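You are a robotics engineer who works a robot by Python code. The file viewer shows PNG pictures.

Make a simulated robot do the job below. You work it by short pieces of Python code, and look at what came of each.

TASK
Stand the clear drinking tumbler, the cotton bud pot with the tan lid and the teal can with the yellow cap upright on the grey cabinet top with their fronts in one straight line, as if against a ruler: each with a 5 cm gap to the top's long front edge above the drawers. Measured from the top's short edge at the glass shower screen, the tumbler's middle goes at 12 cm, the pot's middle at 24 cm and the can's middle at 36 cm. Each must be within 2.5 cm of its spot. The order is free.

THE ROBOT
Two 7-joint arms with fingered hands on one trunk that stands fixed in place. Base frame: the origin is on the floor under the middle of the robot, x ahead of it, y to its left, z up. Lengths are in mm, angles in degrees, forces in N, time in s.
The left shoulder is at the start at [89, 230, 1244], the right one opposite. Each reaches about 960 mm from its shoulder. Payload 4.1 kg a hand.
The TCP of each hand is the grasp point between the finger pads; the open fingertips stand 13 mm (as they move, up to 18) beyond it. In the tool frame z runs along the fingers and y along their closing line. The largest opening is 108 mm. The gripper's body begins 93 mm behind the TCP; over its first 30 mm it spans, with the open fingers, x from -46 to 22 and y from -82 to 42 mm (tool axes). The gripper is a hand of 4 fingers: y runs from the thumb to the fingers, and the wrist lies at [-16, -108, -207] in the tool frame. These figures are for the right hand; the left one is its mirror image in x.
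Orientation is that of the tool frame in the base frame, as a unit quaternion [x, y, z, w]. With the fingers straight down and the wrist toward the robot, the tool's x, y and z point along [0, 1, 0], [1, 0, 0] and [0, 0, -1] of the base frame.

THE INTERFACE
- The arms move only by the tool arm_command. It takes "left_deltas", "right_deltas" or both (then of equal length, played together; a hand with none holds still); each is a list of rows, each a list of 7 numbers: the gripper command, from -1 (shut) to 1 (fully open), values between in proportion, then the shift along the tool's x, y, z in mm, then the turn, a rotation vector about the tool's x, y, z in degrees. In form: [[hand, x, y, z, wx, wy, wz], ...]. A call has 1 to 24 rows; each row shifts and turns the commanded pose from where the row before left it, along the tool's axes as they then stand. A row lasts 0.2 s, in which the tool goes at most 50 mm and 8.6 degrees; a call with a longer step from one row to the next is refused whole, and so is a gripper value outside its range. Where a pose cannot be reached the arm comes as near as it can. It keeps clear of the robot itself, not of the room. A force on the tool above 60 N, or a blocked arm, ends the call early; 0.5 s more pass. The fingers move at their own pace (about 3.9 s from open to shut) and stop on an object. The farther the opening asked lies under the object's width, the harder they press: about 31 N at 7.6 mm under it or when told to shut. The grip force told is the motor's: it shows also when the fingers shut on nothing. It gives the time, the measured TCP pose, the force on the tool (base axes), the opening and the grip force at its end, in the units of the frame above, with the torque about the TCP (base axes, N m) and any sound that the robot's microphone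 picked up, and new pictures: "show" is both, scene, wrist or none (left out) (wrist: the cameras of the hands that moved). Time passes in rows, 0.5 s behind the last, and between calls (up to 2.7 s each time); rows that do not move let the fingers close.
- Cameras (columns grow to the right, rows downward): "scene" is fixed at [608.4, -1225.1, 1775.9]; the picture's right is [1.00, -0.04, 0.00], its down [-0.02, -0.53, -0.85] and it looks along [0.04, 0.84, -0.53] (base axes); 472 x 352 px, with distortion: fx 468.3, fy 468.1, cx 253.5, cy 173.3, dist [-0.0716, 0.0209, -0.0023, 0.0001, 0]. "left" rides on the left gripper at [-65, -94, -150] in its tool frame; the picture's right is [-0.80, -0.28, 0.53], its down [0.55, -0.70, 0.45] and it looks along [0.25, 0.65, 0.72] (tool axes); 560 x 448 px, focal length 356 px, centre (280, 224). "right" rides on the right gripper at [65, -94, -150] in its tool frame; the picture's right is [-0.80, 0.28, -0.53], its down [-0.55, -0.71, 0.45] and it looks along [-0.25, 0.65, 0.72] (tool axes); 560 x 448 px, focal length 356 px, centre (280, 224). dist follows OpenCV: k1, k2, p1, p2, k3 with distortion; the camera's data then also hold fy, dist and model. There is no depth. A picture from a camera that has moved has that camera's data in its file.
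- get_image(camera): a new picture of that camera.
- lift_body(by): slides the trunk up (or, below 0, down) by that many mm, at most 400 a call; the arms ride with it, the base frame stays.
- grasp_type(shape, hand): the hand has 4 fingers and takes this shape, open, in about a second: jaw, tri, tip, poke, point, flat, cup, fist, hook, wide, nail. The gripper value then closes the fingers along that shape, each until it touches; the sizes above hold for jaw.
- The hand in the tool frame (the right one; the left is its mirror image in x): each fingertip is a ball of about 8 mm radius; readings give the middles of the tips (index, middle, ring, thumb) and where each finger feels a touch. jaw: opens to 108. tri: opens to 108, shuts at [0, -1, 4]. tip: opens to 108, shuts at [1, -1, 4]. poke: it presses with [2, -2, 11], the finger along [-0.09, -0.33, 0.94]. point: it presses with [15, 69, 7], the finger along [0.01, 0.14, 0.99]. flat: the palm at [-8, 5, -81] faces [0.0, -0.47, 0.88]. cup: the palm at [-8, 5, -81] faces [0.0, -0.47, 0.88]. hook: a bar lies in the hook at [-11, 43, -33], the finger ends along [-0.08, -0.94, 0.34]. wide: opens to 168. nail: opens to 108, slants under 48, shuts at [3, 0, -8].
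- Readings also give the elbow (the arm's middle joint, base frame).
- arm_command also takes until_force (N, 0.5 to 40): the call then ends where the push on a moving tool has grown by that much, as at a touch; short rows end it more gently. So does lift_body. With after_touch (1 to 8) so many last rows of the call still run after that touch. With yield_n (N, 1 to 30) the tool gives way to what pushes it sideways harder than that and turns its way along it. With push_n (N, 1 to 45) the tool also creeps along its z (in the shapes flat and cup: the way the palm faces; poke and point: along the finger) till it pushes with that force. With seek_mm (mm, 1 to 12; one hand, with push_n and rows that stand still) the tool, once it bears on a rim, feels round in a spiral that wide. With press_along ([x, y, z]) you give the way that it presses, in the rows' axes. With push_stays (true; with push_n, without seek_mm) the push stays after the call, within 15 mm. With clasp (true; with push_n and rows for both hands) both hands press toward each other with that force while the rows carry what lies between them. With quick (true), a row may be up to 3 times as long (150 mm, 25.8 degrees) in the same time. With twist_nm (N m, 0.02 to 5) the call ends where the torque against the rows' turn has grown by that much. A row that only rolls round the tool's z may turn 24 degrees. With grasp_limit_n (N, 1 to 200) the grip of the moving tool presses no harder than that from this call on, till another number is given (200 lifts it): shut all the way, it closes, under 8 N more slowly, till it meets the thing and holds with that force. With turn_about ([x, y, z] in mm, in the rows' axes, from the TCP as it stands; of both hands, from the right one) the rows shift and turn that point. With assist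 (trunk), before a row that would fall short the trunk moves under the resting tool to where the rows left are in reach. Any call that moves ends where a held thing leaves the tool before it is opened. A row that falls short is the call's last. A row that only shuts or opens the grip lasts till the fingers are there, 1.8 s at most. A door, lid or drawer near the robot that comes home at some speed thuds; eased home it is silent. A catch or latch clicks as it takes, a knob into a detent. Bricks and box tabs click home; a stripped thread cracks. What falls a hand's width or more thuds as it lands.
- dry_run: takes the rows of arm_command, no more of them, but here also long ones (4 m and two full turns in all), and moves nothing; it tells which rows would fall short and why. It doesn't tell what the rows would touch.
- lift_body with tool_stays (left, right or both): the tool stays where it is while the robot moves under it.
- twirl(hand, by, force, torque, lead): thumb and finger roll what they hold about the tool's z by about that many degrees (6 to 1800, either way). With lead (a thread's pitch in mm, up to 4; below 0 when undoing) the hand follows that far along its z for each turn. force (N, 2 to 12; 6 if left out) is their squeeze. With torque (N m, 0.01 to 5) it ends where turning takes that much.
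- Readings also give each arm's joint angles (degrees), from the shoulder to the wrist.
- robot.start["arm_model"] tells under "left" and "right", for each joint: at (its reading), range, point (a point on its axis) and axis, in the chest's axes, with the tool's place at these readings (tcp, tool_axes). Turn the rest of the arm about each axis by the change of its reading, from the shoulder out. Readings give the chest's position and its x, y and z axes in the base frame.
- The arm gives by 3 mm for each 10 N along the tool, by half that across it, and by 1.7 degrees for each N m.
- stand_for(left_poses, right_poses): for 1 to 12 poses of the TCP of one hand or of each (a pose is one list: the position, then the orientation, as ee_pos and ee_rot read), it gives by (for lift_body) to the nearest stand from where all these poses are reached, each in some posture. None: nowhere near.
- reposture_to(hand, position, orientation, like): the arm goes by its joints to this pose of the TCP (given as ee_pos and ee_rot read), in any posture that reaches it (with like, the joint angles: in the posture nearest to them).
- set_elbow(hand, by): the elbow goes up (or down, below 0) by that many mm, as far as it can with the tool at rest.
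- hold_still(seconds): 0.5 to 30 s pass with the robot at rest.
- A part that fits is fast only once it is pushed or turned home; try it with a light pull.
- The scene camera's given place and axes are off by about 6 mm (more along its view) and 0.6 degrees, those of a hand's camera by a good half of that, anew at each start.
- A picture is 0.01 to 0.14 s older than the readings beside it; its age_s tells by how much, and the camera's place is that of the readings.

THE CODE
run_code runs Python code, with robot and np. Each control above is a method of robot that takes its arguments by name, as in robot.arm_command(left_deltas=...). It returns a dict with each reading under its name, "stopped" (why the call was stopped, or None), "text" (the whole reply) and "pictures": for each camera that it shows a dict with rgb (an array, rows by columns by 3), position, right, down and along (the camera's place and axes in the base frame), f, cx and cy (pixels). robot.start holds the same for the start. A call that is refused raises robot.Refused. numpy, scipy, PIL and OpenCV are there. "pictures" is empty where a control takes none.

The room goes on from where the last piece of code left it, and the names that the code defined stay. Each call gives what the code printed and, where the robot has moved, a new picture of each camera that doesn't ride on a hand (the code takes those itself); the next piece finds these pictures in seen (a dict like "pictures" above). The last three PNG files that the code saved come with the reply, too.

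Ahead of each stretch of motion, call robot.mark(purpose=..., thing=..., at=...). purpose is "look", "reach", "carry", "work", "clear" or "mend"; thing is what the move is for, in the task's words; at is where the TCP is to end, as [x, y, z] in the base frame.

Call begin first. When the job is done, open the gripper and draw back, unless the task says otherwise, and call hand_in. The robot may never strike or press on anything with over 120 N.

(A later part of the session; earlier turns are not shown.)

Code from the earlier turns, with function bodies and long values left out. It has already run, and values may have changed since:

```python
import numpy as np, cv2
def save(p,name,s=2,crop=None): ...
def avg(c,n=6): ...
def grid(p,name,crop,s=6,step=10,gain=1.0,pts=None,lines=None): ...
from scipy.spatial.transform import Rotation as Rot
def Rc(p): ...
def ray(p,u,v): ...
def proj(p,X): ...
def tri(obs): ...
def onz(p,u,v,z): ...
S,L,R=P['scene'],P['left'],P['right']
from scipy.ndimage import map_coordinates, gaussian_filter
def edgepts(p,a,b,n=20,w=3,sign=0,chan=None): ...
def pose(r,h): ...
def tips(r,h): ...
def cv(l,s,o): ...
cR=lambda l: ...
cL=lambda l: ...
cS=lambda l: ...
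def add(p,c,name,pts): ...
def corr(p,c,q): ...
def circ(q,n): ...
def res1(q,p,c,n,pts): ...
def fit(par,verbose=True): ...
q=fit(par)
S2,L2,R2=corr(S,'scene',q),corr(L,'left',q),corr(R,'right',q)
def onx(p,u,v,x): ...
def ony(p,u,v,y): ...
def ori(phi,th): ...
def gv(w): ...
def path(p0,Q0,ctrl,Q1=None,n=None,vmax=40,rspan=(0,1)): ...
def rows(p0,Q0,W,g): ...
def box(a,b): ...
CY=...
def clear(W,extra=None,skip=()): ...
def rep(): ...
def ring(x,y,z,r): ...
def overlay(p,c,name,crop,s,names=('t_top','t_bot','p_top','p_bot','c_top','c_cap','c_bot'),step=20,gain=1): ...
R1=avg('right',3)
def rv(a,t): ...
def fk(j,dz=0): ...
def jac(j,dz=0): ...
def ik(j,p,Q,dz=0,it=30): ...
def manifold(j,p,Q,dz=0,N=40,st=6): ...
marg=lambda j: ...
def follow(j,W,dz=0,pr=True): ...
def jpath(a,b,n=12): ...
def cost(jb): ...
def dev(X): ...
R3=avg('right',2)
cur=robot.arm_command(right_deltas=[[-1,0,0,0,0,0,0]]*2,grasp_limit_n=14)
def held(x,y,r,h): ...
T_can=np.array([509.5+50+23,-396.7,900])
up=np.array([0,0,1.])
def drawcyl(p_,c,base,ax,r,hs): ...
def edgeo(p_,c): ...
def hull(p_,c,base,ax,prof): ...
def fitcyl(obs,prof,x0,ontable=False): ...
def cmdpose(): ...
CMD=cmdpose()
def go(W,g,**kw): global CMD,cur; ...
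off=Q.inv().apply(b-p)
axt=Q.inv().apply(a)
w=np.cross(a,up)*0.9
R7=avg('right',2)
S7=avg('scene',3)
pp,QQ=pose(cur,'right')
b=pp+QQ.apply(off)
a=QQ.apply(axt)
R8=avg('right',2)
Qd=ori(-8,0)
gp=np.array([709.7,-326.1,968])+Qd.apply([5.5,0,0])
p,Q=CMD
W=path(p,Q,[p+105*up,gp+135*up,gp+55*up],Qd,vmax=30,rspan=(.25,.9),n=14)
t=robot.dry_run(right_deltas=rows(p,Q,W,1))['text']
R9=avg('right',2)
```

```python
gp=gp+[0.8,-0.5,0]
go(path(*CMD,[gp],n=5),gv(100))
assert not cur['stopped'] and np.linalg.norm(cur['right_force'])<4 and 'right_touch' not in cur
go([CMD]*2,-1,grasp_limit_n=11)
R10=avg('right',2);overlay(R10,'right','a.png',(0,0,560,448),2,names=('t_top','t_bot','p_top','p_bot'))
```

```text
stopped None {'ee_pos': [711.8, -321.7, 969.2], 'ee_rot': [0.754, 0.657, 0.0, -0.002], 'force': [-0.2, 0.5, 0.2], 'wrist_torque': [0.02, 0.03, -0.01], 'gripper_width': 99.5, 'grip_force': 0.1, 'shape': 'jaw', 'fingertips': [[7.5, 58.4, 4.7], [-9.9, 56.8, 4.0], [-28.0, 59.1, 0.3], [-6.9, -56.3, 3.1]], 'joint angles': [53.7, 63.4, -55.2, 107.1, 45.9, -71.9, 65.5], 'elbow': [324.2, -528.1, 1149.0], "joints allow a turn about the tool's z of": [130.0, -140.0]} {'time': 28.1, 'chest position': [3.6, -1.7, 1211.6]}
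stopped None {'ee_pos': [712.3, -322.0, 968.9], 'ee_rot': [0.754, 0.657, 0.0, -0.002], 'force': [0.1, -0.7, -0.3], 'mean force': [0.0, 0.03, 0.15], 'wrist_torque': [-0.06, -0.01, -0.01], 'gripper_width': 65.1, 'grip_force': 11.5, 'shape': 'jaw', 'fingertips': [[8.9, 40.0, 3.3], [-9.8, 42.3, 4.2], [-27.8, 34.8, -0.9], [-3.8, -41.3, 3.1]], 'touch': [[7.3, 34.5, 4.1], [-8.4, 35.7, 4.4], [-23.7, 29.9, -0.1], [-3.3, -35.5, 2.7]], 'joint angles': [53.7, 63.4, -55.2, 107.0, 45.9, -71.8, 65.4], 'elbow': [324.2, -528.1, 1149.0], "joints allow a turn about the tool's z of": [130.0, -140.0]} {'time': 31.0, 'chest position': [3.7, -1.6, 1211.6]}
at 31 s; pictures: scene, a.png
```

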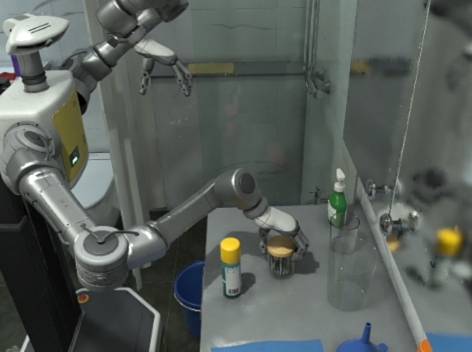

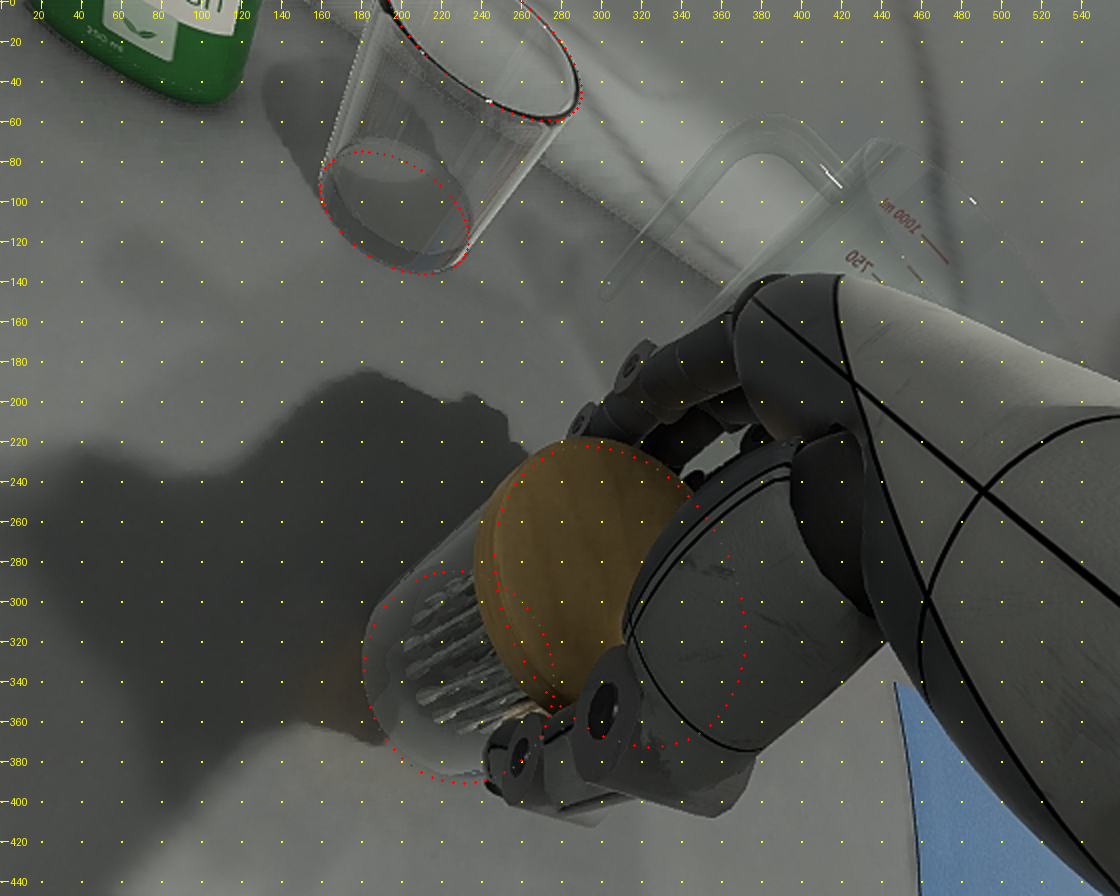

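```python
p,Q=pose(cur,'right');T_pot=np.array([509.5+50+36,-276.7,900])
e=T_pot+Qd.apply([4.5,-0.3,0]);e[2]=p[2]
W=path(*CMD,[CMD[0]+32*up,e+32*up,e+6*up],vmax=22);print(len(W),clear(W,skip=('pot',)))
t=robot.dry_run(right_deltas=rows(*CMD,W,-1))['text'];assert 'every row' in t
robot.mark(purpose='carry',thing='cotton bud pot with the tan lid',at=e.tolist())
go(W,-1);print(e)
R11=avg('right',2);S11=avg('scene',3)
grid(R11,'a.png',(0,0,560,448),2,20,pts=np.r_[drawcyl(R11,'right',T_pot+7*up,up,[35,37],[0,92.6]),edgeo(R11,'right')])
grid(S11,'b.png',(180,180,320,320),6,20,pts=np.r_[drawcyl(S11,'scene',T_pot+7*up,up,[35,37],[0,92.6])[::2],drawcyl(S11,'scene',T_can,up,23,[0,163])[::2],edgeo(S11,'scene')])
```

```text
10 {'can': 27, 'tum': 86, 'jug': 36, 'handle': 66, 'soap': 182, 'soap2': 207, 'wall': 203, 'top': 60, 'glass': 141, 'mirror': 154}
stopped None {'ee_pos': [595.1, -272.7, 974.6], 'ee_rot': [0.754, 0.657, 0.0, -0.002], 'force': [0.2, 0.2, -1.2], 'wrist_torque': [-0.01, 0.02, -0.03], 'gripper_width': 64.5, 'grip_force': 11.4, 'shape': 'jaw', 'fingertips': [[8.9, 40.0, 3.3], [-9.8, 42.3, 4.2], [-26.4, 35.5, 0.4], [-3.8, -41.3, 3.1]], 'touch': [[7.0, 35.0, 3.7], [-7.8, 36.0, 4.1], [-23.9, 30.5, 1.4], [-3.5, -35.3, 2.6]], 'joint angles': [48.3, 68.6, -54.7, 131.3, 40.8, -82.8, 80.5], 'elbow': [291.9, -551.9, 1151.4], "joints allow a turn about the tool's z of": [90.0, -240.0]} {'time': 33.5, 'chest position': [3.4, -1.6, 1211.9]}
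[ 595.8 -272.2  968.9]
at 33 s; pictures: scene, a.png, b.png
```

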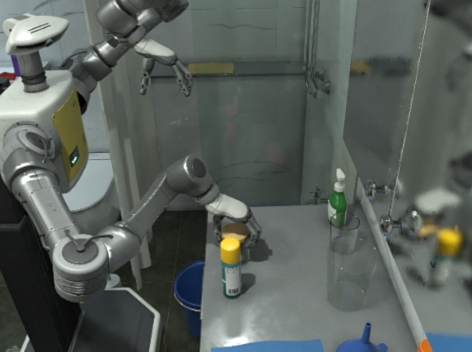

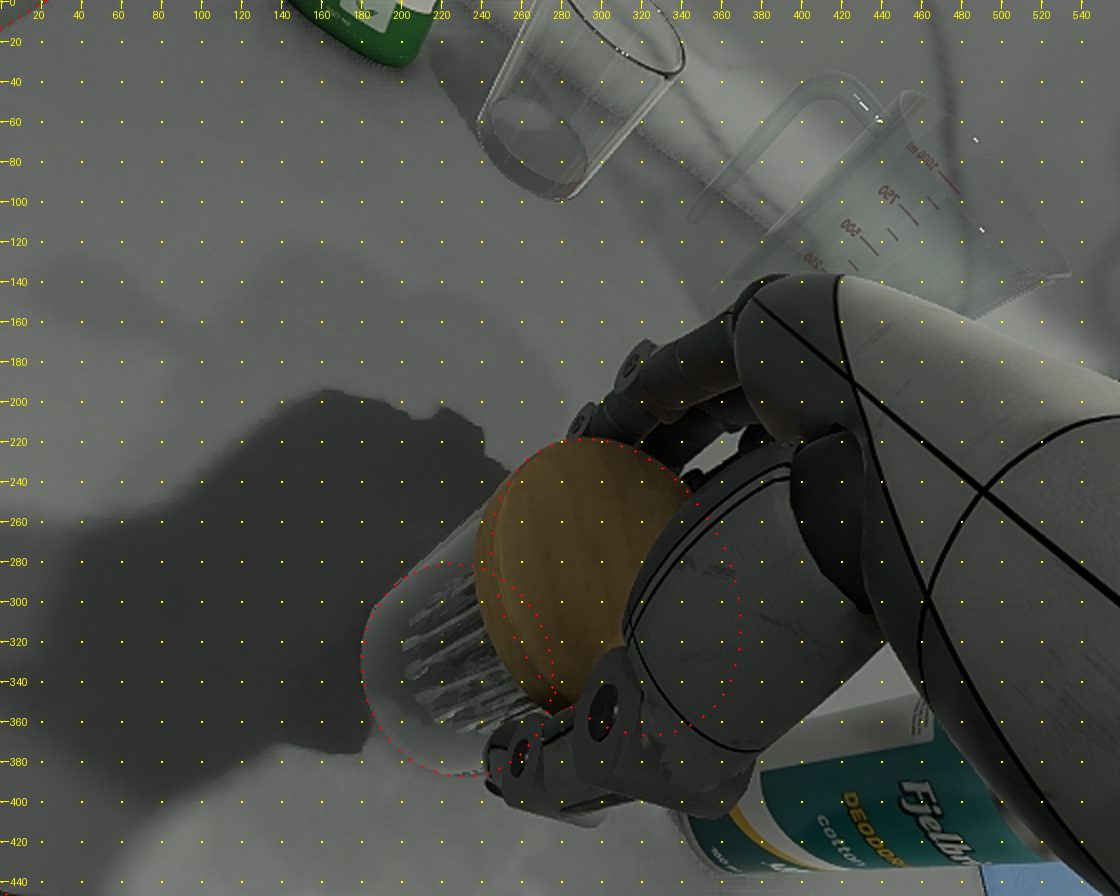

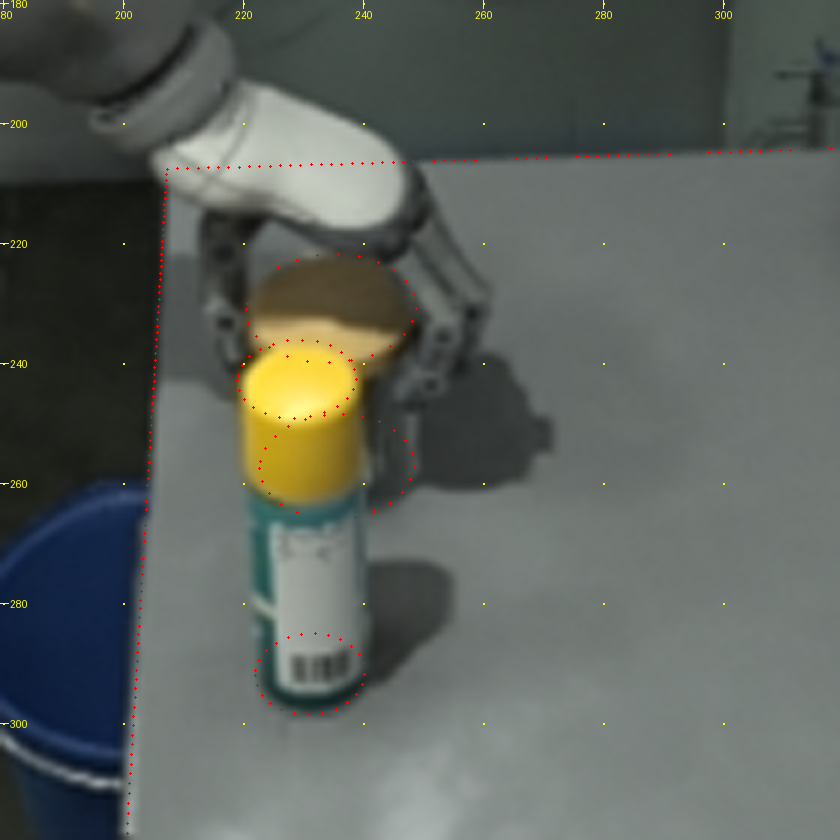

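```python
c0=CMD[0].copy()
go([(c0+[0.7,0,-d],Qd) for d in (2,4,5.5,6.5,7.5,8.5,9.5)],-1,until_force=3)
assert cur['stopped']
robot.mark(purpose='clear',thing='cotton bud pot with the tan lid',at=(CMD[0]+70*up).tolist())
go([CMD],gv(102))
R12=avg('right',2)
grid(R12,'a.png',(0,0,560,448),2,20,pts=drawcyl(R12,'right',T_pot,up,[35,37],[0,92.6]))
R9c,R11c,R1c=[corr(x,'right',q) for x in (R9,R11,R1)]
print('handle tip',tri([(R9c,271,180),(R11c,346,110),(R1c,215,221)]))
print('rim',tri([(R9c,211,74.5),(R1c,131,211),(R2,162,29.3),(L2,384,65.3)]))
CY['pot']=(596,-277,37,993)
Qt=ori(-6,0);gt=np.array([894.5,-238.5,970])+Qt.apply([5,0,0])
W=path(*CMD,[CMD[0]+85*up,gt+90*up,gt+52*up],Qt,vmax=38)
follow(np.array(cur['right_joint angles']),W+[(gt,Qt)]);print(clear(W+[(gt,Qt)]),[clear([w])['pot'] for w in W],[clear([w])['tum'] for w in W])
print(robot.dry_run(right_deltas=rows(*CMD,W+[(gt,Qt)],1))['text'])
```

```text
stopped stopped in row 7 (right hand): the force on the tool changed by as much as was asked; the commanded pose now lies on the row's line, as far along as the tool got {'ee_pos': [596.6, -272.0, 966.8], 'ee_rot': [0.754, 0.657, 0.0, -0.002], 'force': [0.3, -0.1, 1.6], 'wrist_torque': [-0.03, 0.03, 0.02], 'gripper_width': 64.6, 'grip_force': 10.3, 'shape': 'jaw', 'fingertips': [[8.9, 40.0, 3.3], [-9.8, 42.3, 4.2], [-26.4, 35.5, 0.4], [-3.8, -41.3, 3.1]], 'touch': [[7.0, 35.0, 3.5], [-7.8, 35.5, 5.0], [-24.2, 30.3, 0.5], [-4.0, -34.9, 3.4]], 'joint angles': [47.6, 68.2, -55.1, 130.8, 39.9, -82.3, 80.4], 'elbow': [290.7, -556.9, 1148.5], "joints allow a turn about the tool's z of": [90.0, -240.0]} {'time': 35.5, 'chest position': [3.3, -1.5, 1211.8]}
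stopped None {'ee_pos': [596.6, -272.0, 966.6], 'ee_rot': [0.754, 0.657, 0.0, -0.002], 'force': [1.1, -0.3, -0.2], 'mean force': [0.15, 0.03, 0.42], 'wrist_torque': [0.02, 0.02, -0.01], 'gripper_width': 100.8, 'grip_force': 0.1, 'shape': 'jaw', 'fingertips': [[9.2, 59.1, 4.7], [-10.2, 57.4, 4.3], [-27.1, 58.9, 0.1], [-6.9, -58.7, 1.6]], 'joint angles': [47.6, 68.2, -55.1, 130.8, 39.8, -82.2, 80.4], 'elbow': [290.7, -556.9, 1148.5], "joints allow a turn about the tool's z of": [90.0, -240.0]} {'time': 37.2, 'chest position': [3.3, -1.6, 1211.8]}
handle tip (array([ 878.3, -333.1,  931.9]), [array([-0.6,  1.7]), array([-0.8, -0.1]), array([-0.5, -1.4])])
rim (array([ 889.8, -237. ,  992.8]), [array([1.2, 1.3]), array([0.5, 0.1]), array([-0.2, -0.7]), array([-0.6,  0.4])])
[ 596.9 -272.5  972.4] [ 48.2  68.3 -54.9 130.1  40.6 -82.1  79.8] [ 292.4 -552.7 1149.2] 14
[ 599.7 -272.1  989.1] [ 49.9  68.7 -53.9 130.2  43.1 -83.   79.3] [ 295.9 -552.4 1158.5] 14
[ 612.8 -270.4 1013.8] [ 53.3  68.5 -52.8 128.5  46.8 -84.1  77.5] [ 306.4 -547.5 1170.7] 16
[ 641.7 -266.6 1035.7] [ 57.4  66.3 -52.4 123.2  49.9 -84.5  74.4] [ 325.7 -534.4 1179.2] 21
[ 676.  -262.2 1047.7] [ 60.9  63.1 -53.  116.4  51.2 -84.   70.8] [ 346.6 -517.1 1182.5] 28
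[ 711.9 -257.5 1053.7] [ 63.9  59.5 -53.9 108.7  51.7 -82.6  67.1] [ 367.2 -497.2 1184. ] 32
[ 748.2 -252.7 1055.9] [ 66.6  55.6 -55.  100.4  51.9 -80.7  63.3] [ 387.  -474.8 1185.2] 34
[ 784.7 -248.  1056.2] [ 69.4  51.5 -56.2  91.2  52.2 -78.2  59.2] [ 406.1 -449.4 1187.1] 37
[ 821.  -243.2 1054.6] [ 72.2  47.  -57.4  81.1  52.8 -75.2  54.7] [ 424.6 -420.1 1190.1] 40
[ 857.1 -238.5 1049.6] [ 75.   41.8 -58.7  69.3  53.7 -71.4  49.6] [ 442.2 -385.1 1193.7] 44
[ 883.3 -235.1 1040. ] [ 77.1  37.1 -59.8  58.8  54.8 -67.6  45.1] [ 454.5 -353.1 1195.3] 47
[ 894.2 -233.6 1027.6] [ 77.6  34.6 -60.5  53.5  55.2 -65.2  42.9] [ 459.2 -337.  1192.2] 50
[ 895.  -233.5 1022. ] [ 77.3  34.3 -60.6  53.   55.1 -64.6  42.9] [ 459.3 -335.7 1189.6] 50
[ 895.  -233.5  970. ] [ 73.8  32.6 -61.9  51.5  53.  -60.4  44. ] [ 456.4 -332.2 1162.6] 49
{'can': 50, 'pot': 10, 'tum': 13, 'jug': 72, 'handle': 36, 'soap': 50, 'soap2': 67, 'wall': 19, 'top': 58, 'glass': 105, 'mirror': 17} [16, 13, 10, 32, 44, 50, 68, 96, 128, 161, 184, 193, 193] [178, 178, 169, 144, 114, 86, 62, 53, 52, 47, 37, 28, 23]
every row is in reach
right fingertips at the last pose, as now bent (base frame): [[955.0, -230.0, 967.0], [952.0, -249.0, 967.0], [951.0, -266.0, 970.0], [836.0, -234.0, 968.0]]
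at 37 s; pictures: scene, a.png
```

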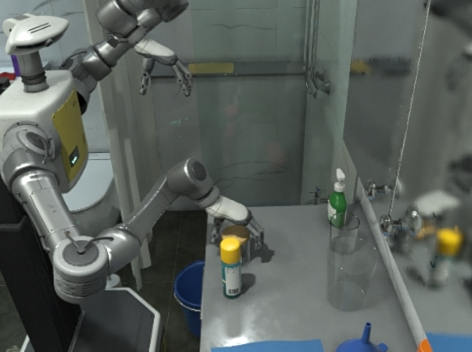

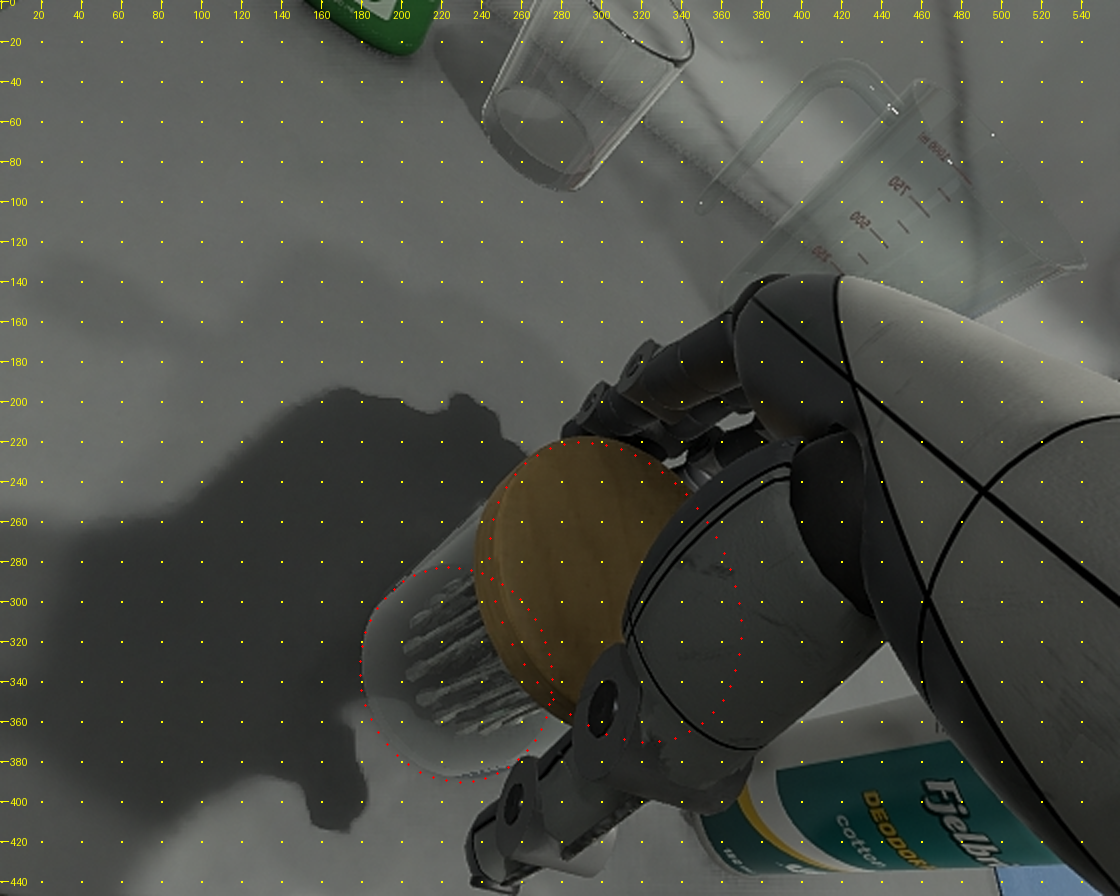

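```python
def rimpts(p_,c,x,y,z,r,w=4):
    pc=corr(p_,c,q);U=proj(pc,ring(x,y,z,r));g=gaussian_filter(p_['rgb'].astype(float).mean(2),.6);T=np.gradient(U,axis=0);T/=np.linalg.norm(T,axis=1)[:,None];out=[];ss=np.arange(-w,w,.1)
    for u,t in zip(U[:-1:2],T[:-1:2]):
        if not(5<u[0]<555 and 5<u[1]<443): continue
        n=np.array([-t[1],t[0]]);pr=map_coordinates(g,(u+ss[:,None]*n)[:,::-1].T,order=3);i=pr.argmin()
        if min(pr[0],pr[-1])-pr[i]>20: out.append(u+ss[i]*n)
    return np.array(out)
for p_ in (R1,R3,R9,R10,R11):
    pts=rimpts(p_,'right',894,-238,991.5,39);print(len(pts));add(p_,'right','t_top',pts)
q=fit(q)
S2,L2,R2=corr(S,'scene',q),corr(L,'left',q),corr(R,'right',q)
for m in (835,843,850): print(m,onx(S2,342,138,m),onx(S2,400,279,m),onx(R2,462,0,m),onx(R2,535,75,m),onx(S2,389,222,m))
Qt=ori(-20,0);gt=np.array([q['tx'],q['ty'],970])+Qt.apply([5,0,0])
W=path(*CMD,[CMD[0]+62*up,[760,-250,1026],gt+48*up],Qt,vmax=38,rspan=(.2,1))
print(clear(W+[(gt,Qt)]),[clear([w])['pot'] for w in W],[clear([w])['tum'] for w in W]);follow(np.array(cur['right_joint angles']),W)
```

```text
29
21
29
14
12
z 896.54±1.2, fx 508.77±1.0, sy -34.45±1.1, ang 0.06±0.1, tx 896.22±0.8, ty -237.22±0.6, th 91.96±0.8, tr 39.18±0.1, trb 35.19±0.8, px 710.40±0.9, py -325.59±0.6, ph 93.22±0.7, pl 83.32±0.9, pr 37.11±0.2, prb 34.59±0.5, cx 718.92±1.1, cy -179.01±0.8, ch 164.05±1.2, cc 120.57±0.7, cr 22.94±0.4, jx 870.30±1.1, jy -425.80±0.7, jr 49.25±0.4, jrt 60.14±0.5, jh 142.80±0.7, scene0 -1.69±2.7, scene1 -1.72±2.3, scene2 -10.39±2.6, scene3 0.11±0.1, scene4 0.05±0.1, scene5 -0.33±0.1, left0 4.04±1.7, left1 2.14±1.5, left2 3.40±1.6, left3 0.32±0.1, left4 0.03±0.1, left5 -0.16±0.1, right0 -2.60±0.4, right1 -0.88±0.5, right2 -5.02±1.2, right3 -0.26±0.1, right4 0.00±0.1, right5 -0.17±0.1
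[('r', 't_top', 0.3), ('r', 't_bot', 0.47), ('r', 'p_top', 0.39), ('r', 'p_lid', 0.32), ('r', 'p_bot', 0.23), ('r', 'c_bot', 0.61), ('r', 'c_cap', 0.53), ('l', 't_top', 0.31), ('l', 'p_top', 0.38), ('l', 'p_lid', 0.36), ('l', 'p_bot', 0.53), ('l', 'c_top', 0.51), ('l', 'c_cap', 0.56), ('l', 'c_bot', 0.94), ('s', 'p_top', 0.24), ('s', 'p_lid', 0.26), ('s', 'p_bot', 0.63), ('s', 'c_top', 0.25), ('s', 'c_cap', 0.29), ('s', 't_top', 0.34), ('s', 't_bot', 0.3), ('r', 'j_bot', 0.46), ('l', 'j_bot', 0.35), ('s', 'j_bot', 0.97), ('r', 'j_top', 0.52), ('s', 'j_top', 1.13), ('l', 'front', 0.1), ('l', 'side', 0.1), ('r', 'front', 0.25), ('s', 'front', 0.56), ('s', 'side', 0.16), ('r', 't_top', 0.48), ('r', 't_top', 0.46), ('r', 't_top', 0.57), ('r', 't_top', 0.98), ('r', 't_top', 0.51)]
835 [ 835.  -348.9 1304.7] [ 835.  -764.  1297.8] [ 835.  -524.8 1280.7] [ 835.  -645.  1281.2] [ 835.  -685.1 1339.6]
843 [ 843. -318. 1288.] [ 843.  -747.6 1280.8] [ 843.  -526.8 1279.7] [ 843.  -649.1 1280.2] [ 843.  -666.  1324.1]
850 [ 850.  -290.9 1273.3] [ 850.  -733.2 1266. ] [ 850.  -528.6 1278.8] [ 850.  -652.7 1279.3] [ 850.  -649.2 1310.5]
{'can': 50, 'pot': 11, 'tum': 11, 'jug': 53, 'handle': 15, 'soap': 39, 'soap2': 44, 'wall': 15, 'top': 58, 'glass': 85, 'mirror': 28} [16, 12, 11, 22, 23, 35, 68, 104, 142, 173, 192, 198] [178, 177, 162, 128, 91, 56, 26, 20, 18, 16, 18, 20]
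[ 596.9 -272.5  973. ] [ 48.3  68.3 -54.8 130.1  40.7 -82.2  79.9] [ 292.6 -552.7 1149.5] 14
[ 600.8 -272.   991.4] [ 50.3  68.7 -53.8 130.1  43.4 -83.3  79.2] [ 297.1 -551.8 1159.5] 14
[ 620.3 -269.3 1015.1] [ 54.   67.6 -52.9 127.1  47.  -84.3  77.2] [ 311.5 -543.7 1170.1] 17
[ 655.6 -264.4 1026.3] [ 57.7  64.1 -53.5 120.4  48.2 -84.8  75. ] [ 335.  -525.6 1171.7] 24
[ 692.8 -259.3 1027.1] [ 60.6  59.9 -54.7 112.6  47.9 -84.4  73.3] [ 357.8 -504.1 1169. ] 31
[ 730.1 -254.2 1026. ] [ 63.3  55.7 -56.  104.3  47.4 -83.4  71.4] [ 379.4 -480.3 1167.5] 32
[ 767.4 -249.3 1024.6] [ 66.1  51.3 -57.3  95.2  47.  -81.8  69.4] [ 400.  -453.8 1167.8] 33
[ 804.7 -244.5 1023. ] [ 69.   46.6 -58.6  85.   46.9 -79.6  67.1] [ 419.8 -423.5 1170.1] 35
[ 842.  -239.6 1021.1] [ 72.3  41.3 -60.   73.3  47.1 -76.7  64.2] [ 438.7 -387.7 1174.8] 38
[ 873.1 -235.7 1019.4] [ 75.4  36.1 -61.3  61.4  47.9 -73.3  61. ] [ 453.8 -350.5 1181.1] 42
[ 891.7 -233.3 1018.4] [ 77.7  32.3 -62.2  52.5  48.9 -70.6  58.3] [ 462.4 -322.2 1186.6] 44
[ 897.9 -232.5 1018. ] [ 78.6  30.8 -62.6  49.   49.5 -69.5  57.2] [ 465.2 -311.  1188.8] 45
at 37 s; pictures: none, as the robot has not moved
```

```python
Qt=ori(-12,0);gt=np.array([895,-237.5,968])+Qt.apply([4.5,0,0])
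W=path(*CMD,[CMD[0]+64*up,[760,-228,1026],gt+48*up],Qt,vmax=36,rspan=(.2,1));print(clear(W+[(gt,Qt)]))
t=robot.dry_run(right_deltas=rows(*CMD,W+[(gt,Qt)],1))['text'];assert 'every row' in t
robot.mark(purpose='reach',thing='clear drinking tumbler',at=gt.tolist())
go(W,gv(102));print(W[-1][0])
R13=avg('right',2);overlay(R13,'right','a.png',(0,0,560,448),2,names=('t_top','t_bot'))
L13=avg('left',2);save(L13,'b.png',2)
```

```text
{'can': 50, 'pot': 6, 'tum': 12, 'jug': 71, 'handle': 33, 'soap': 48, 'soap2': 56, 'wall': 17, 'top': 56, 'glass': 96, 'mirror': 25}
stopped None {'ee_pos': [896.0, -231.4, 1015.7], 'ee_rot': [0.777, 0.629, 0.001, -0.003], 'force': [0.6, 0.4, 0.1], 'wrist_torque': [0.02, 0.03, -0.01], 'gripper_width': 100.9, 'grip_force': 0.0, 'shape': 'jaw', 'fingertips': [[9.2, 59.1, 4.7], [-9.5, 59.2, 4.0], [-27.1, 58.9, 0.1], [-6.2, -59.2, 1.7]], 'joint angles': [76.6, 33.5, -59.9, 54.2, 50.7, -67.9, 50.4], 'elbow': [461.0, -332.0, 1184.0], "joints allow a turn about the tool's z of": [30.0, -40.0]} {'time': 40.3, 'chest position': [4.9, 0.1, 1212.0]}
[ 895.9 -233.1 1016. ]
at 40 s; pictures: scene, a.png, b.png
```

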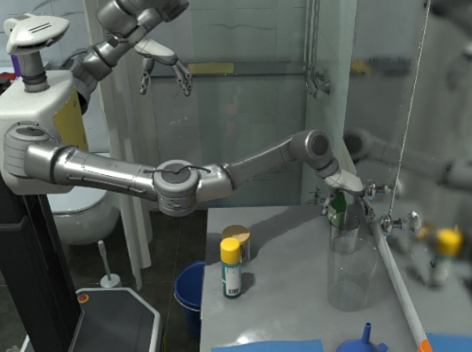

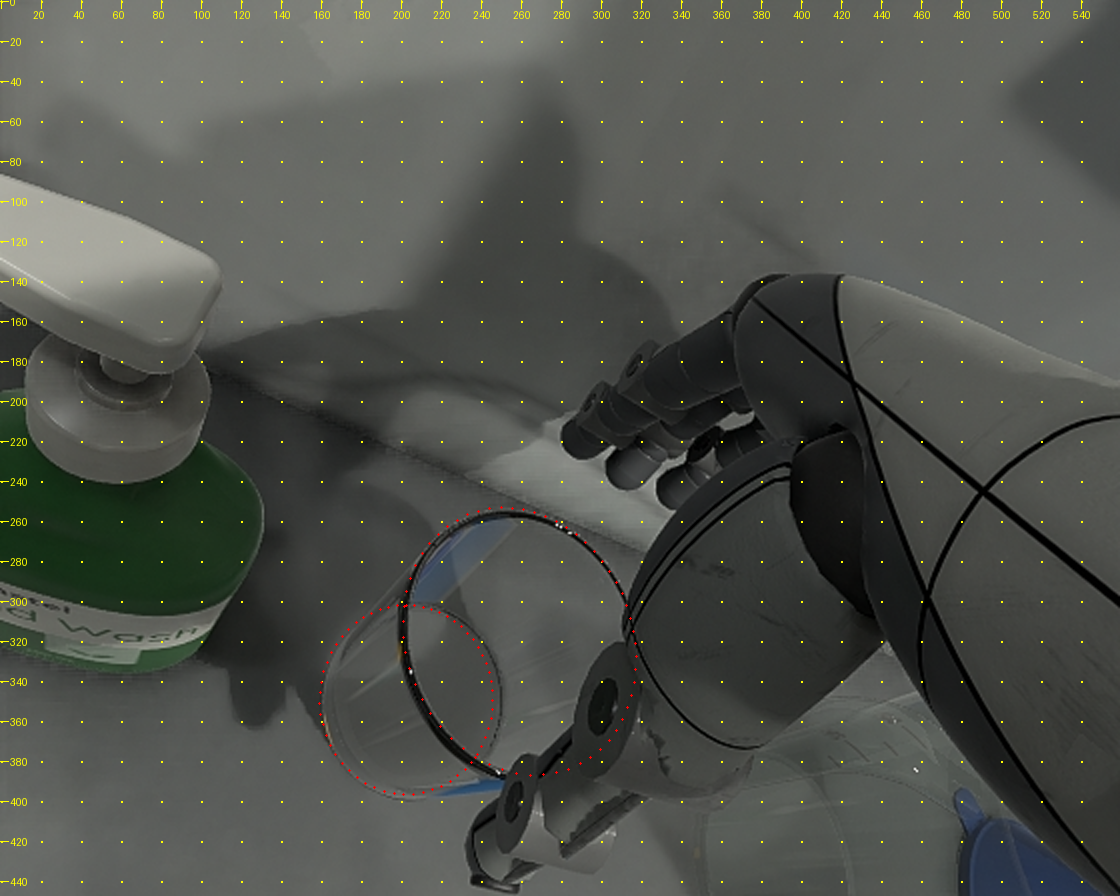

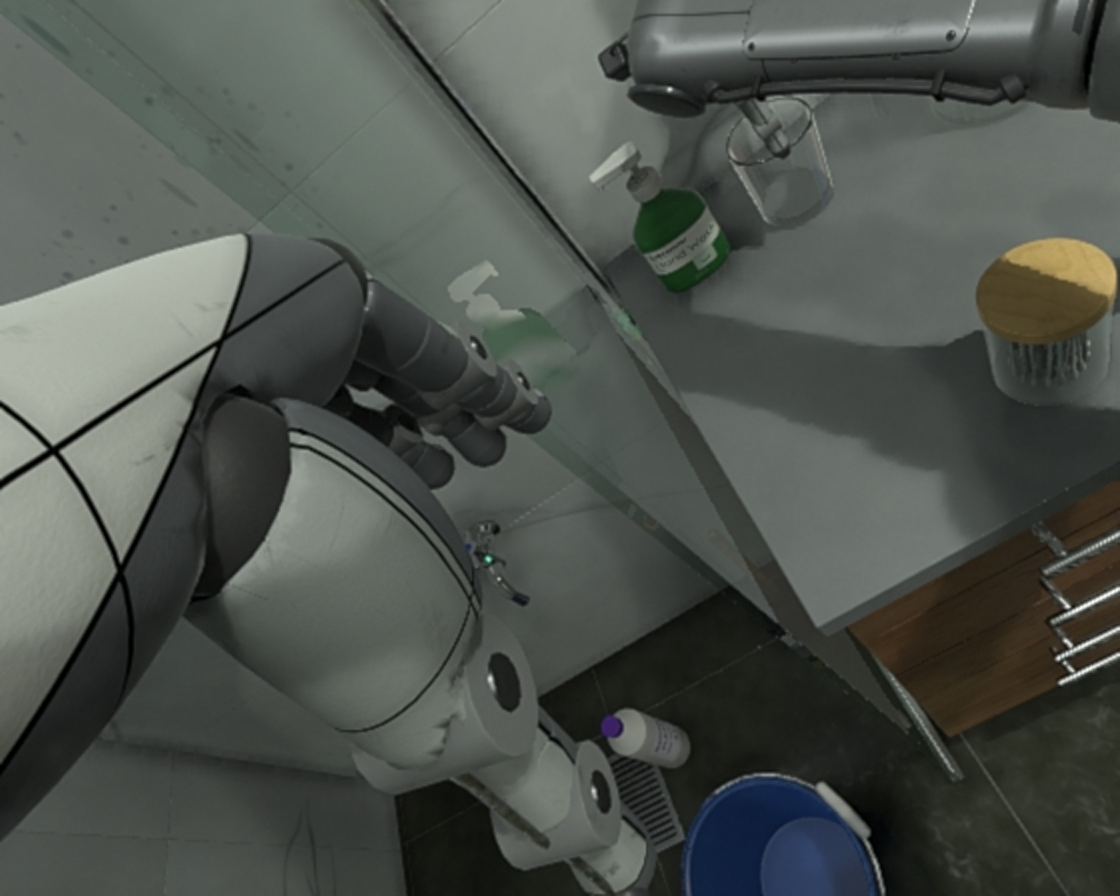

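```python
gt=gt+[0,-0.5,0]
go(path(*CMD,[gt],n=5),gv(102))
assert not cur['stopped'] and np.linalg.norm(cur['right_force'])<4 and 'right_touch' not in cur
go([CMD]*2,-1,grasp_limit_n=12)
R14=avg('right',2);overlay(R14,'right','a.png',(0,0,560,448),2,names=('t_top','t_bot'))
```

```text
stopped None {'ee_pos': [897.4, -233.5, 967.0], 'ee_rot': [0.777, 0.629, 0.001, -0.002], 'force': [-0.4, 0.0, 0.8], 'wrist_torque': [0.02, 0.0, -0.02], 'gripper_width': 100.9, 'grip_force': 0.0, 'shape': 'jaw', 'fingertips': [[9.2, 59.1, 4.7], [-9.5, 59.2, 4.0], [-27.1, 58.9, 0.1], [-6.2, -59.2, 1.7]], 'joint angles': [73.7, 32.5, -62.6, 53.2, 49.6, -63.4, 52.2], 'elbow': [456.1, -331.0, 1160.2], "joints allow a turn about the tool's z of": [30.0, -40.0]} {'time': 41.9, 'chest position': [4.9, 0.0, 1212.1]}
stopped None {'ee_pos': [897.4, -233.4, 967.1], 'ee_rot': [0.777, 0.629, 0.001, -0.002], 'force': [0.1, -0.9, -0.4], 'mean force': [-0.02, -0.08, 0.07], 'wrist_torque': [-0.02, 0.01, 0.01], 'gripper_width': 70.4, 'grip_force': 12.0, 'shape': 'jaw', 'fingertips': [[8.5, 41.4, 5.9], [-10.7, 45.0, 3.8], [-26.7, 37.7, 0.4], [-4.9, -43.0, 2.8]], 'touch': [[8.6, 36.4, 4.0], [-7.9, 37.7, 4.4], [-22.7, 33.3, -0.1], [-3.7, -37.1, 2.8]], 'joint angles': [73.7, 32.5, -62.6, 53.2, 49.6, -63.4, 52.2], 'elbow': [456.1, -331.0, 1160.2], "joints allow a turn about the tool's z of": [30.0, -40.0]} {'time': 44.5, 'chest position': [4.9, 0.0, 1212.1]}
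at 45 s; pictures: scene, a.png
```

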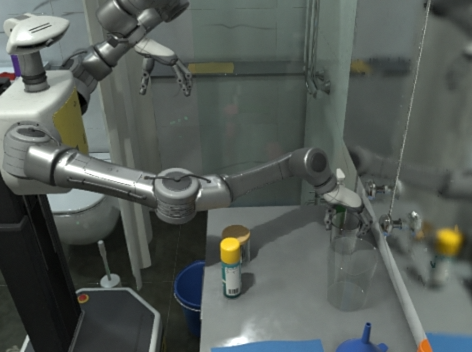

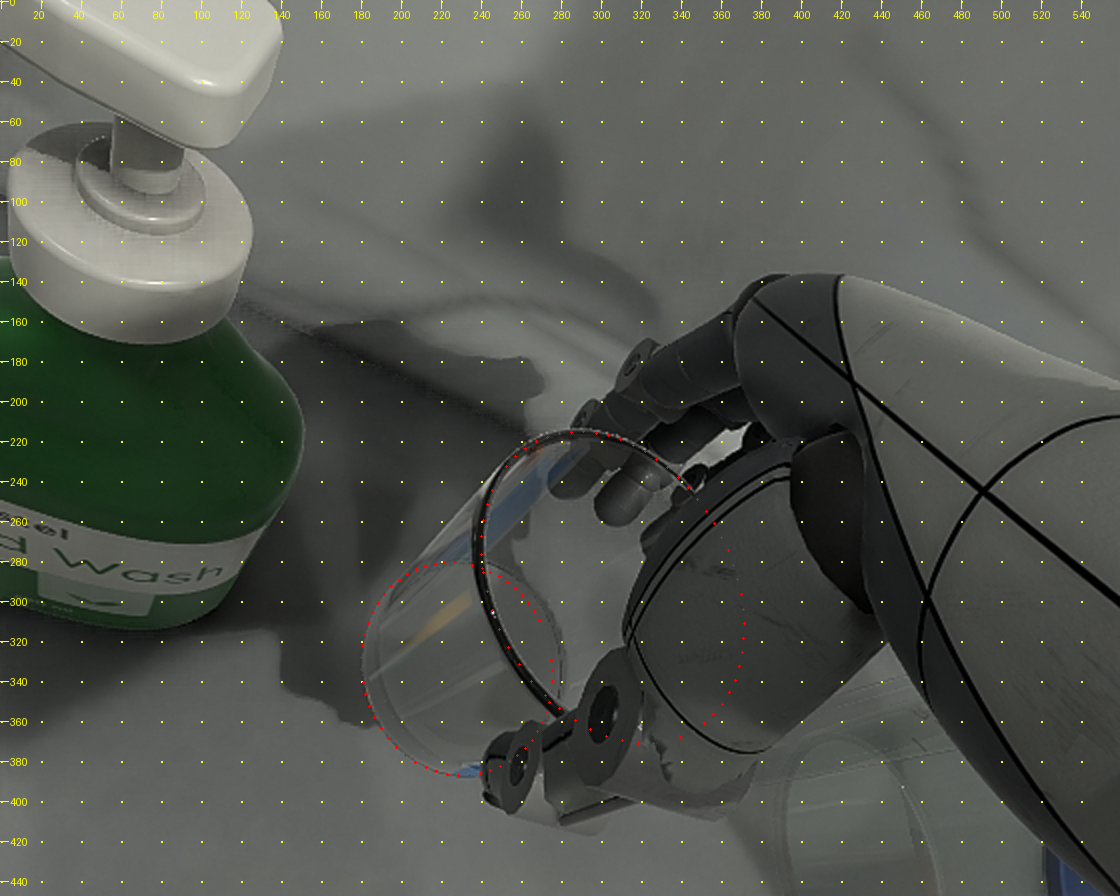

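```python
p,Q=pose(cur,'right');T_tum=np.array([509.5+50+38,-156.0,900]);Qe=ori(2,0)
e=T_tum+Qe.apply([4.2,-0.3,0]);e[2]=p[2]
W=path(*CMD,[CMD[0]+34*up,[760,-205,1002],e+35*up,e+7*up],Qe,vmax=28,rspan=(.15,.85));print(len(W),clear(W,held(896,-237.5,40,92),skip=('tum',)))
follow(np.array(cur['right_joint angles']),W[-1:])
t=robot.dry_run(right_deltas=rows(*CMD,W,-1))['text'];assert 'every row' in t
robot.mark(purpose='carry',thing='clear drinking tumbler',at=e.tolist())
go(W,-1);print(e)
R15=avg('right',2);S15=avg('scene',3)
grid(R15,'a.png',(0,0,560,448),2,20,pts=np.r_[drawcyl(R15,'right',T_tum+4*up,up,[35,39],[0,92]),edgeo(R15,'right')])
grid(S15,'b.png',(180,170,320,310),6,20,pts=np.r_[drawcyl(S15,'scene',T_tum+4*up,up,[35,39],[0,92])[::2],edgeo(S15,'scene')])
```

```text
17 {'can': 144, 'pot': 38, 'jug': 81, 'handle': 45, 'soap': 39, 'soap2': 58, 'wall': 17, 'top': 4, 'glass': 36, 'mirror': 47}
[ 597.1 -151.8  974.1] [ 55.5  54.3 -60.  129.4  38.7 -88.2  79.2] [ 363.6 -483.8 1121.6] 15
stopped None {'ee_pos': [596.9, -152.5, 973.8], 'ee_rot': [0.696, 0.718, 0.0, -0.002], 'force': [-0.5, 0.0, -2.5], 'wrist_torque': [0.02, -0.01, -0.02], 'gripper_width': 70.4, 'grip_force': 12.5, 'shape': 'jaw', 'fingertips': [[8.5, 41.4, 5.9], [-10.7, 45.0, 3.8], [-26.7, 37.7, 0.4], [-4.9, -43.0, 2.8]], 'touch': [[8.4, 37.2, 3.8], [-7.9, 38.1, 4.1], [-23.2, 33.0, -0.3], [-3.5, -36.7, 3.5]], 'joint angles': [55.9, 54.2, -60.1, 130.0, 39.0, -88.9, 79.8], 'elbow': [363.2, -485.1, 1124.3], "joints allow a turn about the tool's z of": [90.0, -250.0]} {'time': 48.4, 'chest position': [4.5, -1.0, 1211.5]}
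[ 597.1 -151.8  967.1]
at 48 s; pictures: scene, a.png, b.png
```

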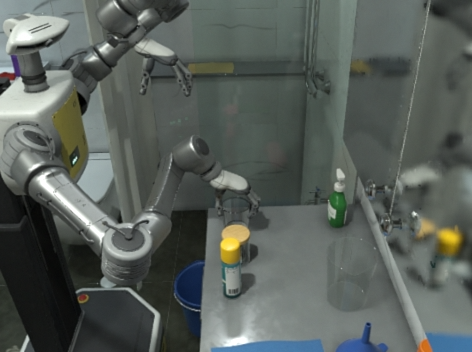

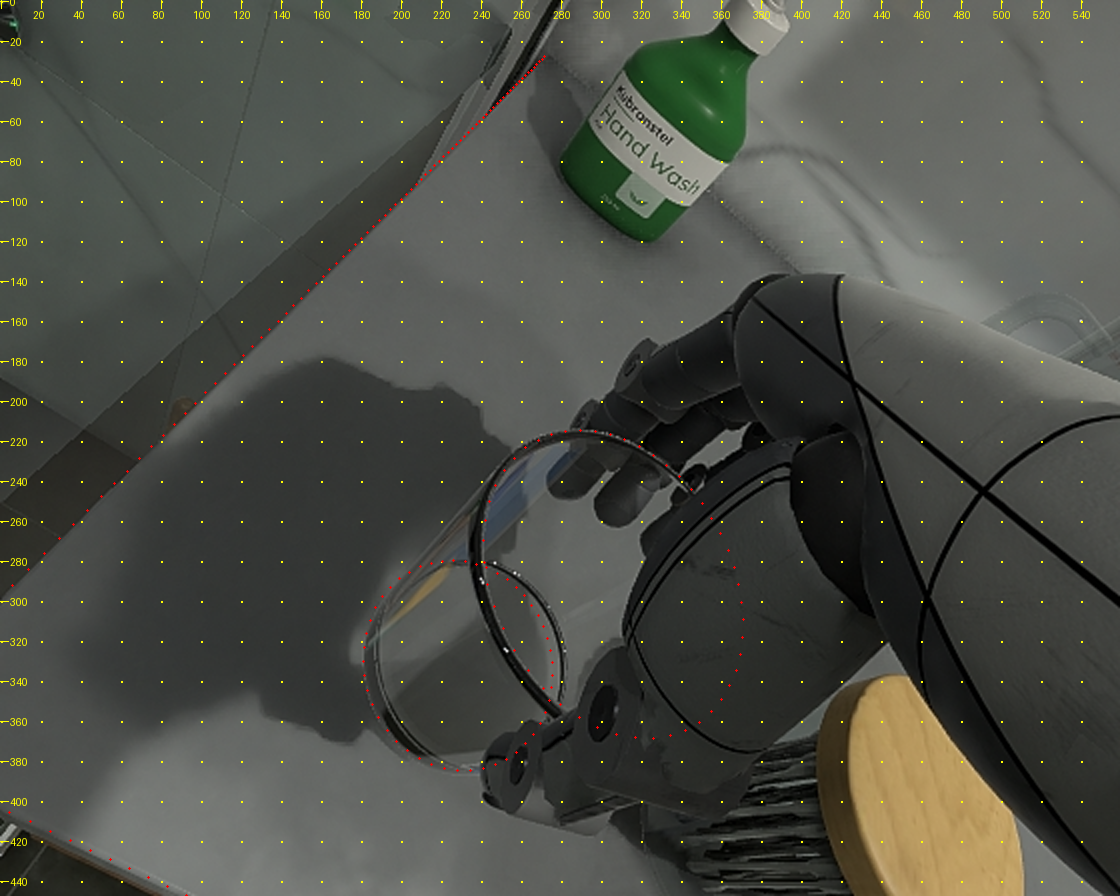

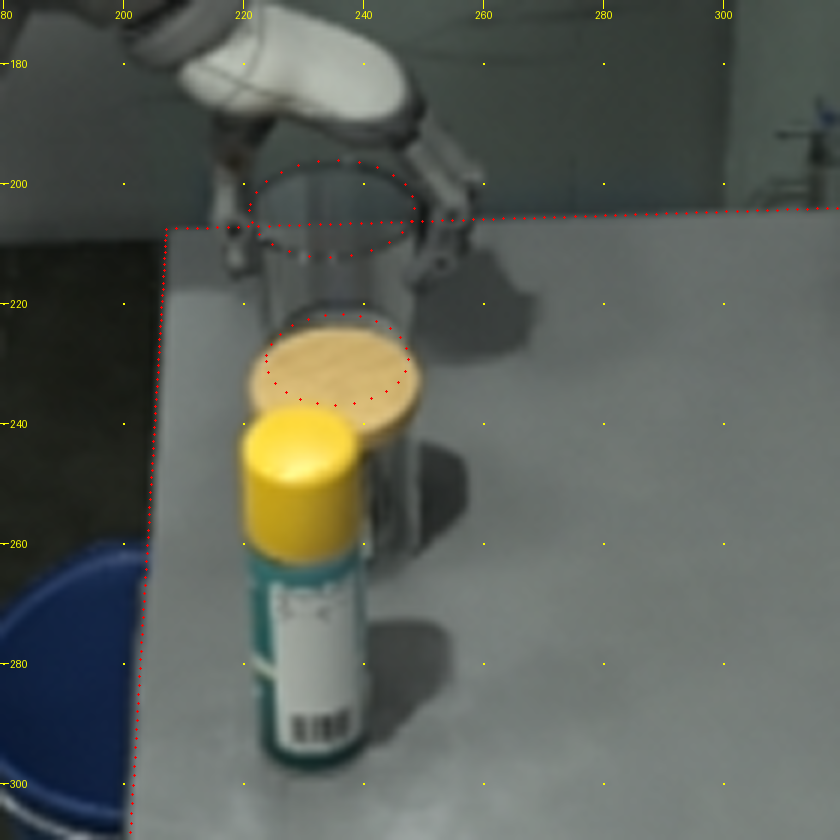

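```python
c0=CMD[0].copy()
go([(c0+[0.3,0.3,-d],Qe) for d in (2.5,5,6.5,7.5,8.5,9.5,10.5,11.5)],-1,until_force=3.5)
assert cur['stopped']
end=np.array([560,-200,1125.])
robot.mark(purpose='clear',thing='clear drinking tumbler',at=end.tolist())
go([CMD],gv(104))
assert cur['right_gripper_width']>98
W=path(*CMD,[CMD[0]+60*up,CMD[0]+110*up,end],vmax=30);CY['tum']=(597.5,-156,40,992);print(clear(W))
t=robot.dry_run(right_deltas=rows(*CMD,W,1))['text'];assert 'every row' in t
go(W,gv(104))
R16=avg('right',3);S16=avg('scene',4);L16=avg('left',3)
z0=np.array([0,0,q['z']-900])
def allo(p_,c): return np.r_[drawcyl(p_,c,T_tum+z0,up,[35,39],[0,92]),drawcyl(p_,c,T_pot+z0,up,[35,37],[0,93]),drawcyl(p_,c,T_can+z0,up,23,[0,164]),edgeo(p_,c)][::2]
grid(R16,'a.png',(0,0,560,448),2,20,pts=allo(R16,'right'))
grid(S16,'b.png',(180,160,400,352),6,20,pts=allo(S16,'scene'))
grid(L16,'c.png',(280,0,560,340),4,20,pts=allo(L16,'left'))
```

```text
stopped stopped in row 7 (right hand): the force on the tool changed by as much as was asked; the commanded pose now lies on the row's line, as far along as the tool got {'ee_pos': [597.4, -152.2, 967.6], 'ee_rot': [0.696, 0.718, 0.0, -0.002], 'force': [0.5, 0.7, -1.1], 'wrist_torque': [0.05, -0.06, 0.0], 'gripper_width': 69.3, 'grip_force': 12.3, 'shape': 'jaw', 'fingertips': [[8.5, 41.4, 5.9], [-8.6, 43.7, 4.6], [-27.3, 38.6, 0.9], [-4.9, -43.0, 2.8]], 'touch': [[8.3, 37.8, 3.7], [-8.1, 38.0, 4.1], [-23.0, 33.5, -0.1], [-4.4, -36.7, 2.7]], 'joint angles': [55.2, 53.9, -60.5, 129.7, 37.9, -88.5, 79.8], 'elbow': [363.9, -483.5, 1119.2], "joints allow a turn about the tool's z of": [90.0, -250.0]} {'time': 50.3, 'chest position': [4.2, -0.9, 1211.4]}
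stopped None {'ee_pos': [597.1, -152.0, 967.4], 'ee_rot': [0.696, 0.718, 0.0, -0.002], 'force': [0.0, 0.1, 0.4], 'mean force': [0.26, 0.17, -0.06], 'wrist_torque': [-0.01, -0.01, 0.03], 'gripper_width': 105.2, 'grip_force': 0.1, 'shape': 'jaw', 'fingertips': [[9.4, 60.6, 2.9], [-9.5, 59.7, 4.7], [-28.3, 60.1, 1.1], [-7.4, -58.9, 1.9]], 'joint angles': [55.2, 53.8, -60.5, 129.7, 38.0, -88.5, 79.8], 'elbow': [363.9, -483.5, 1119.2], "joints allow a turn about the tool's z of": [90.0, -250.0]} {'time': 51.8, 'chest position': [4.1, -0.9, 1211.5]}
{'can': 149, 'pot': 59, 'tum': 13, 'jug': 236, 'handle': 226, 'soap': 199, 'soap2': 201, 'wall': 317, 'top': 62, 'glass': 36, 'mirror': 207}
stopped None {'ee_pos': [560.3, -199.7, 1123.9], 'ee_rot': [0.696, 0.718, 0.0, -0.002], 'force': [0.6, 0.3, 0.2], 'wrist_torque': [-0.02, -0.05, 0.0], 'gripper_width': 105.2, 'grip_force': 0.1, 'shape': 'jaw', 'fingertips': [[9.3, 59.2, 3.4], [-9.5, 59.7, 4.7], [-28.3, 60.1, 1.1], [-7.4, -58.9, 1.9]], 'joint angles': [65.6, 66.3, -44.3, 138.3, 63.9, -96.0, 77.8], 'elbow': [343.4, -523.7, 1221.1], "joints allow a turn about the tool's z of": [140.0, -240.0]} {'time': 54.0, 'chest position': [4.6, -2.7, 1211.7]}
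at 54 s; pictures: scene, a.png, b.png, c.png
```

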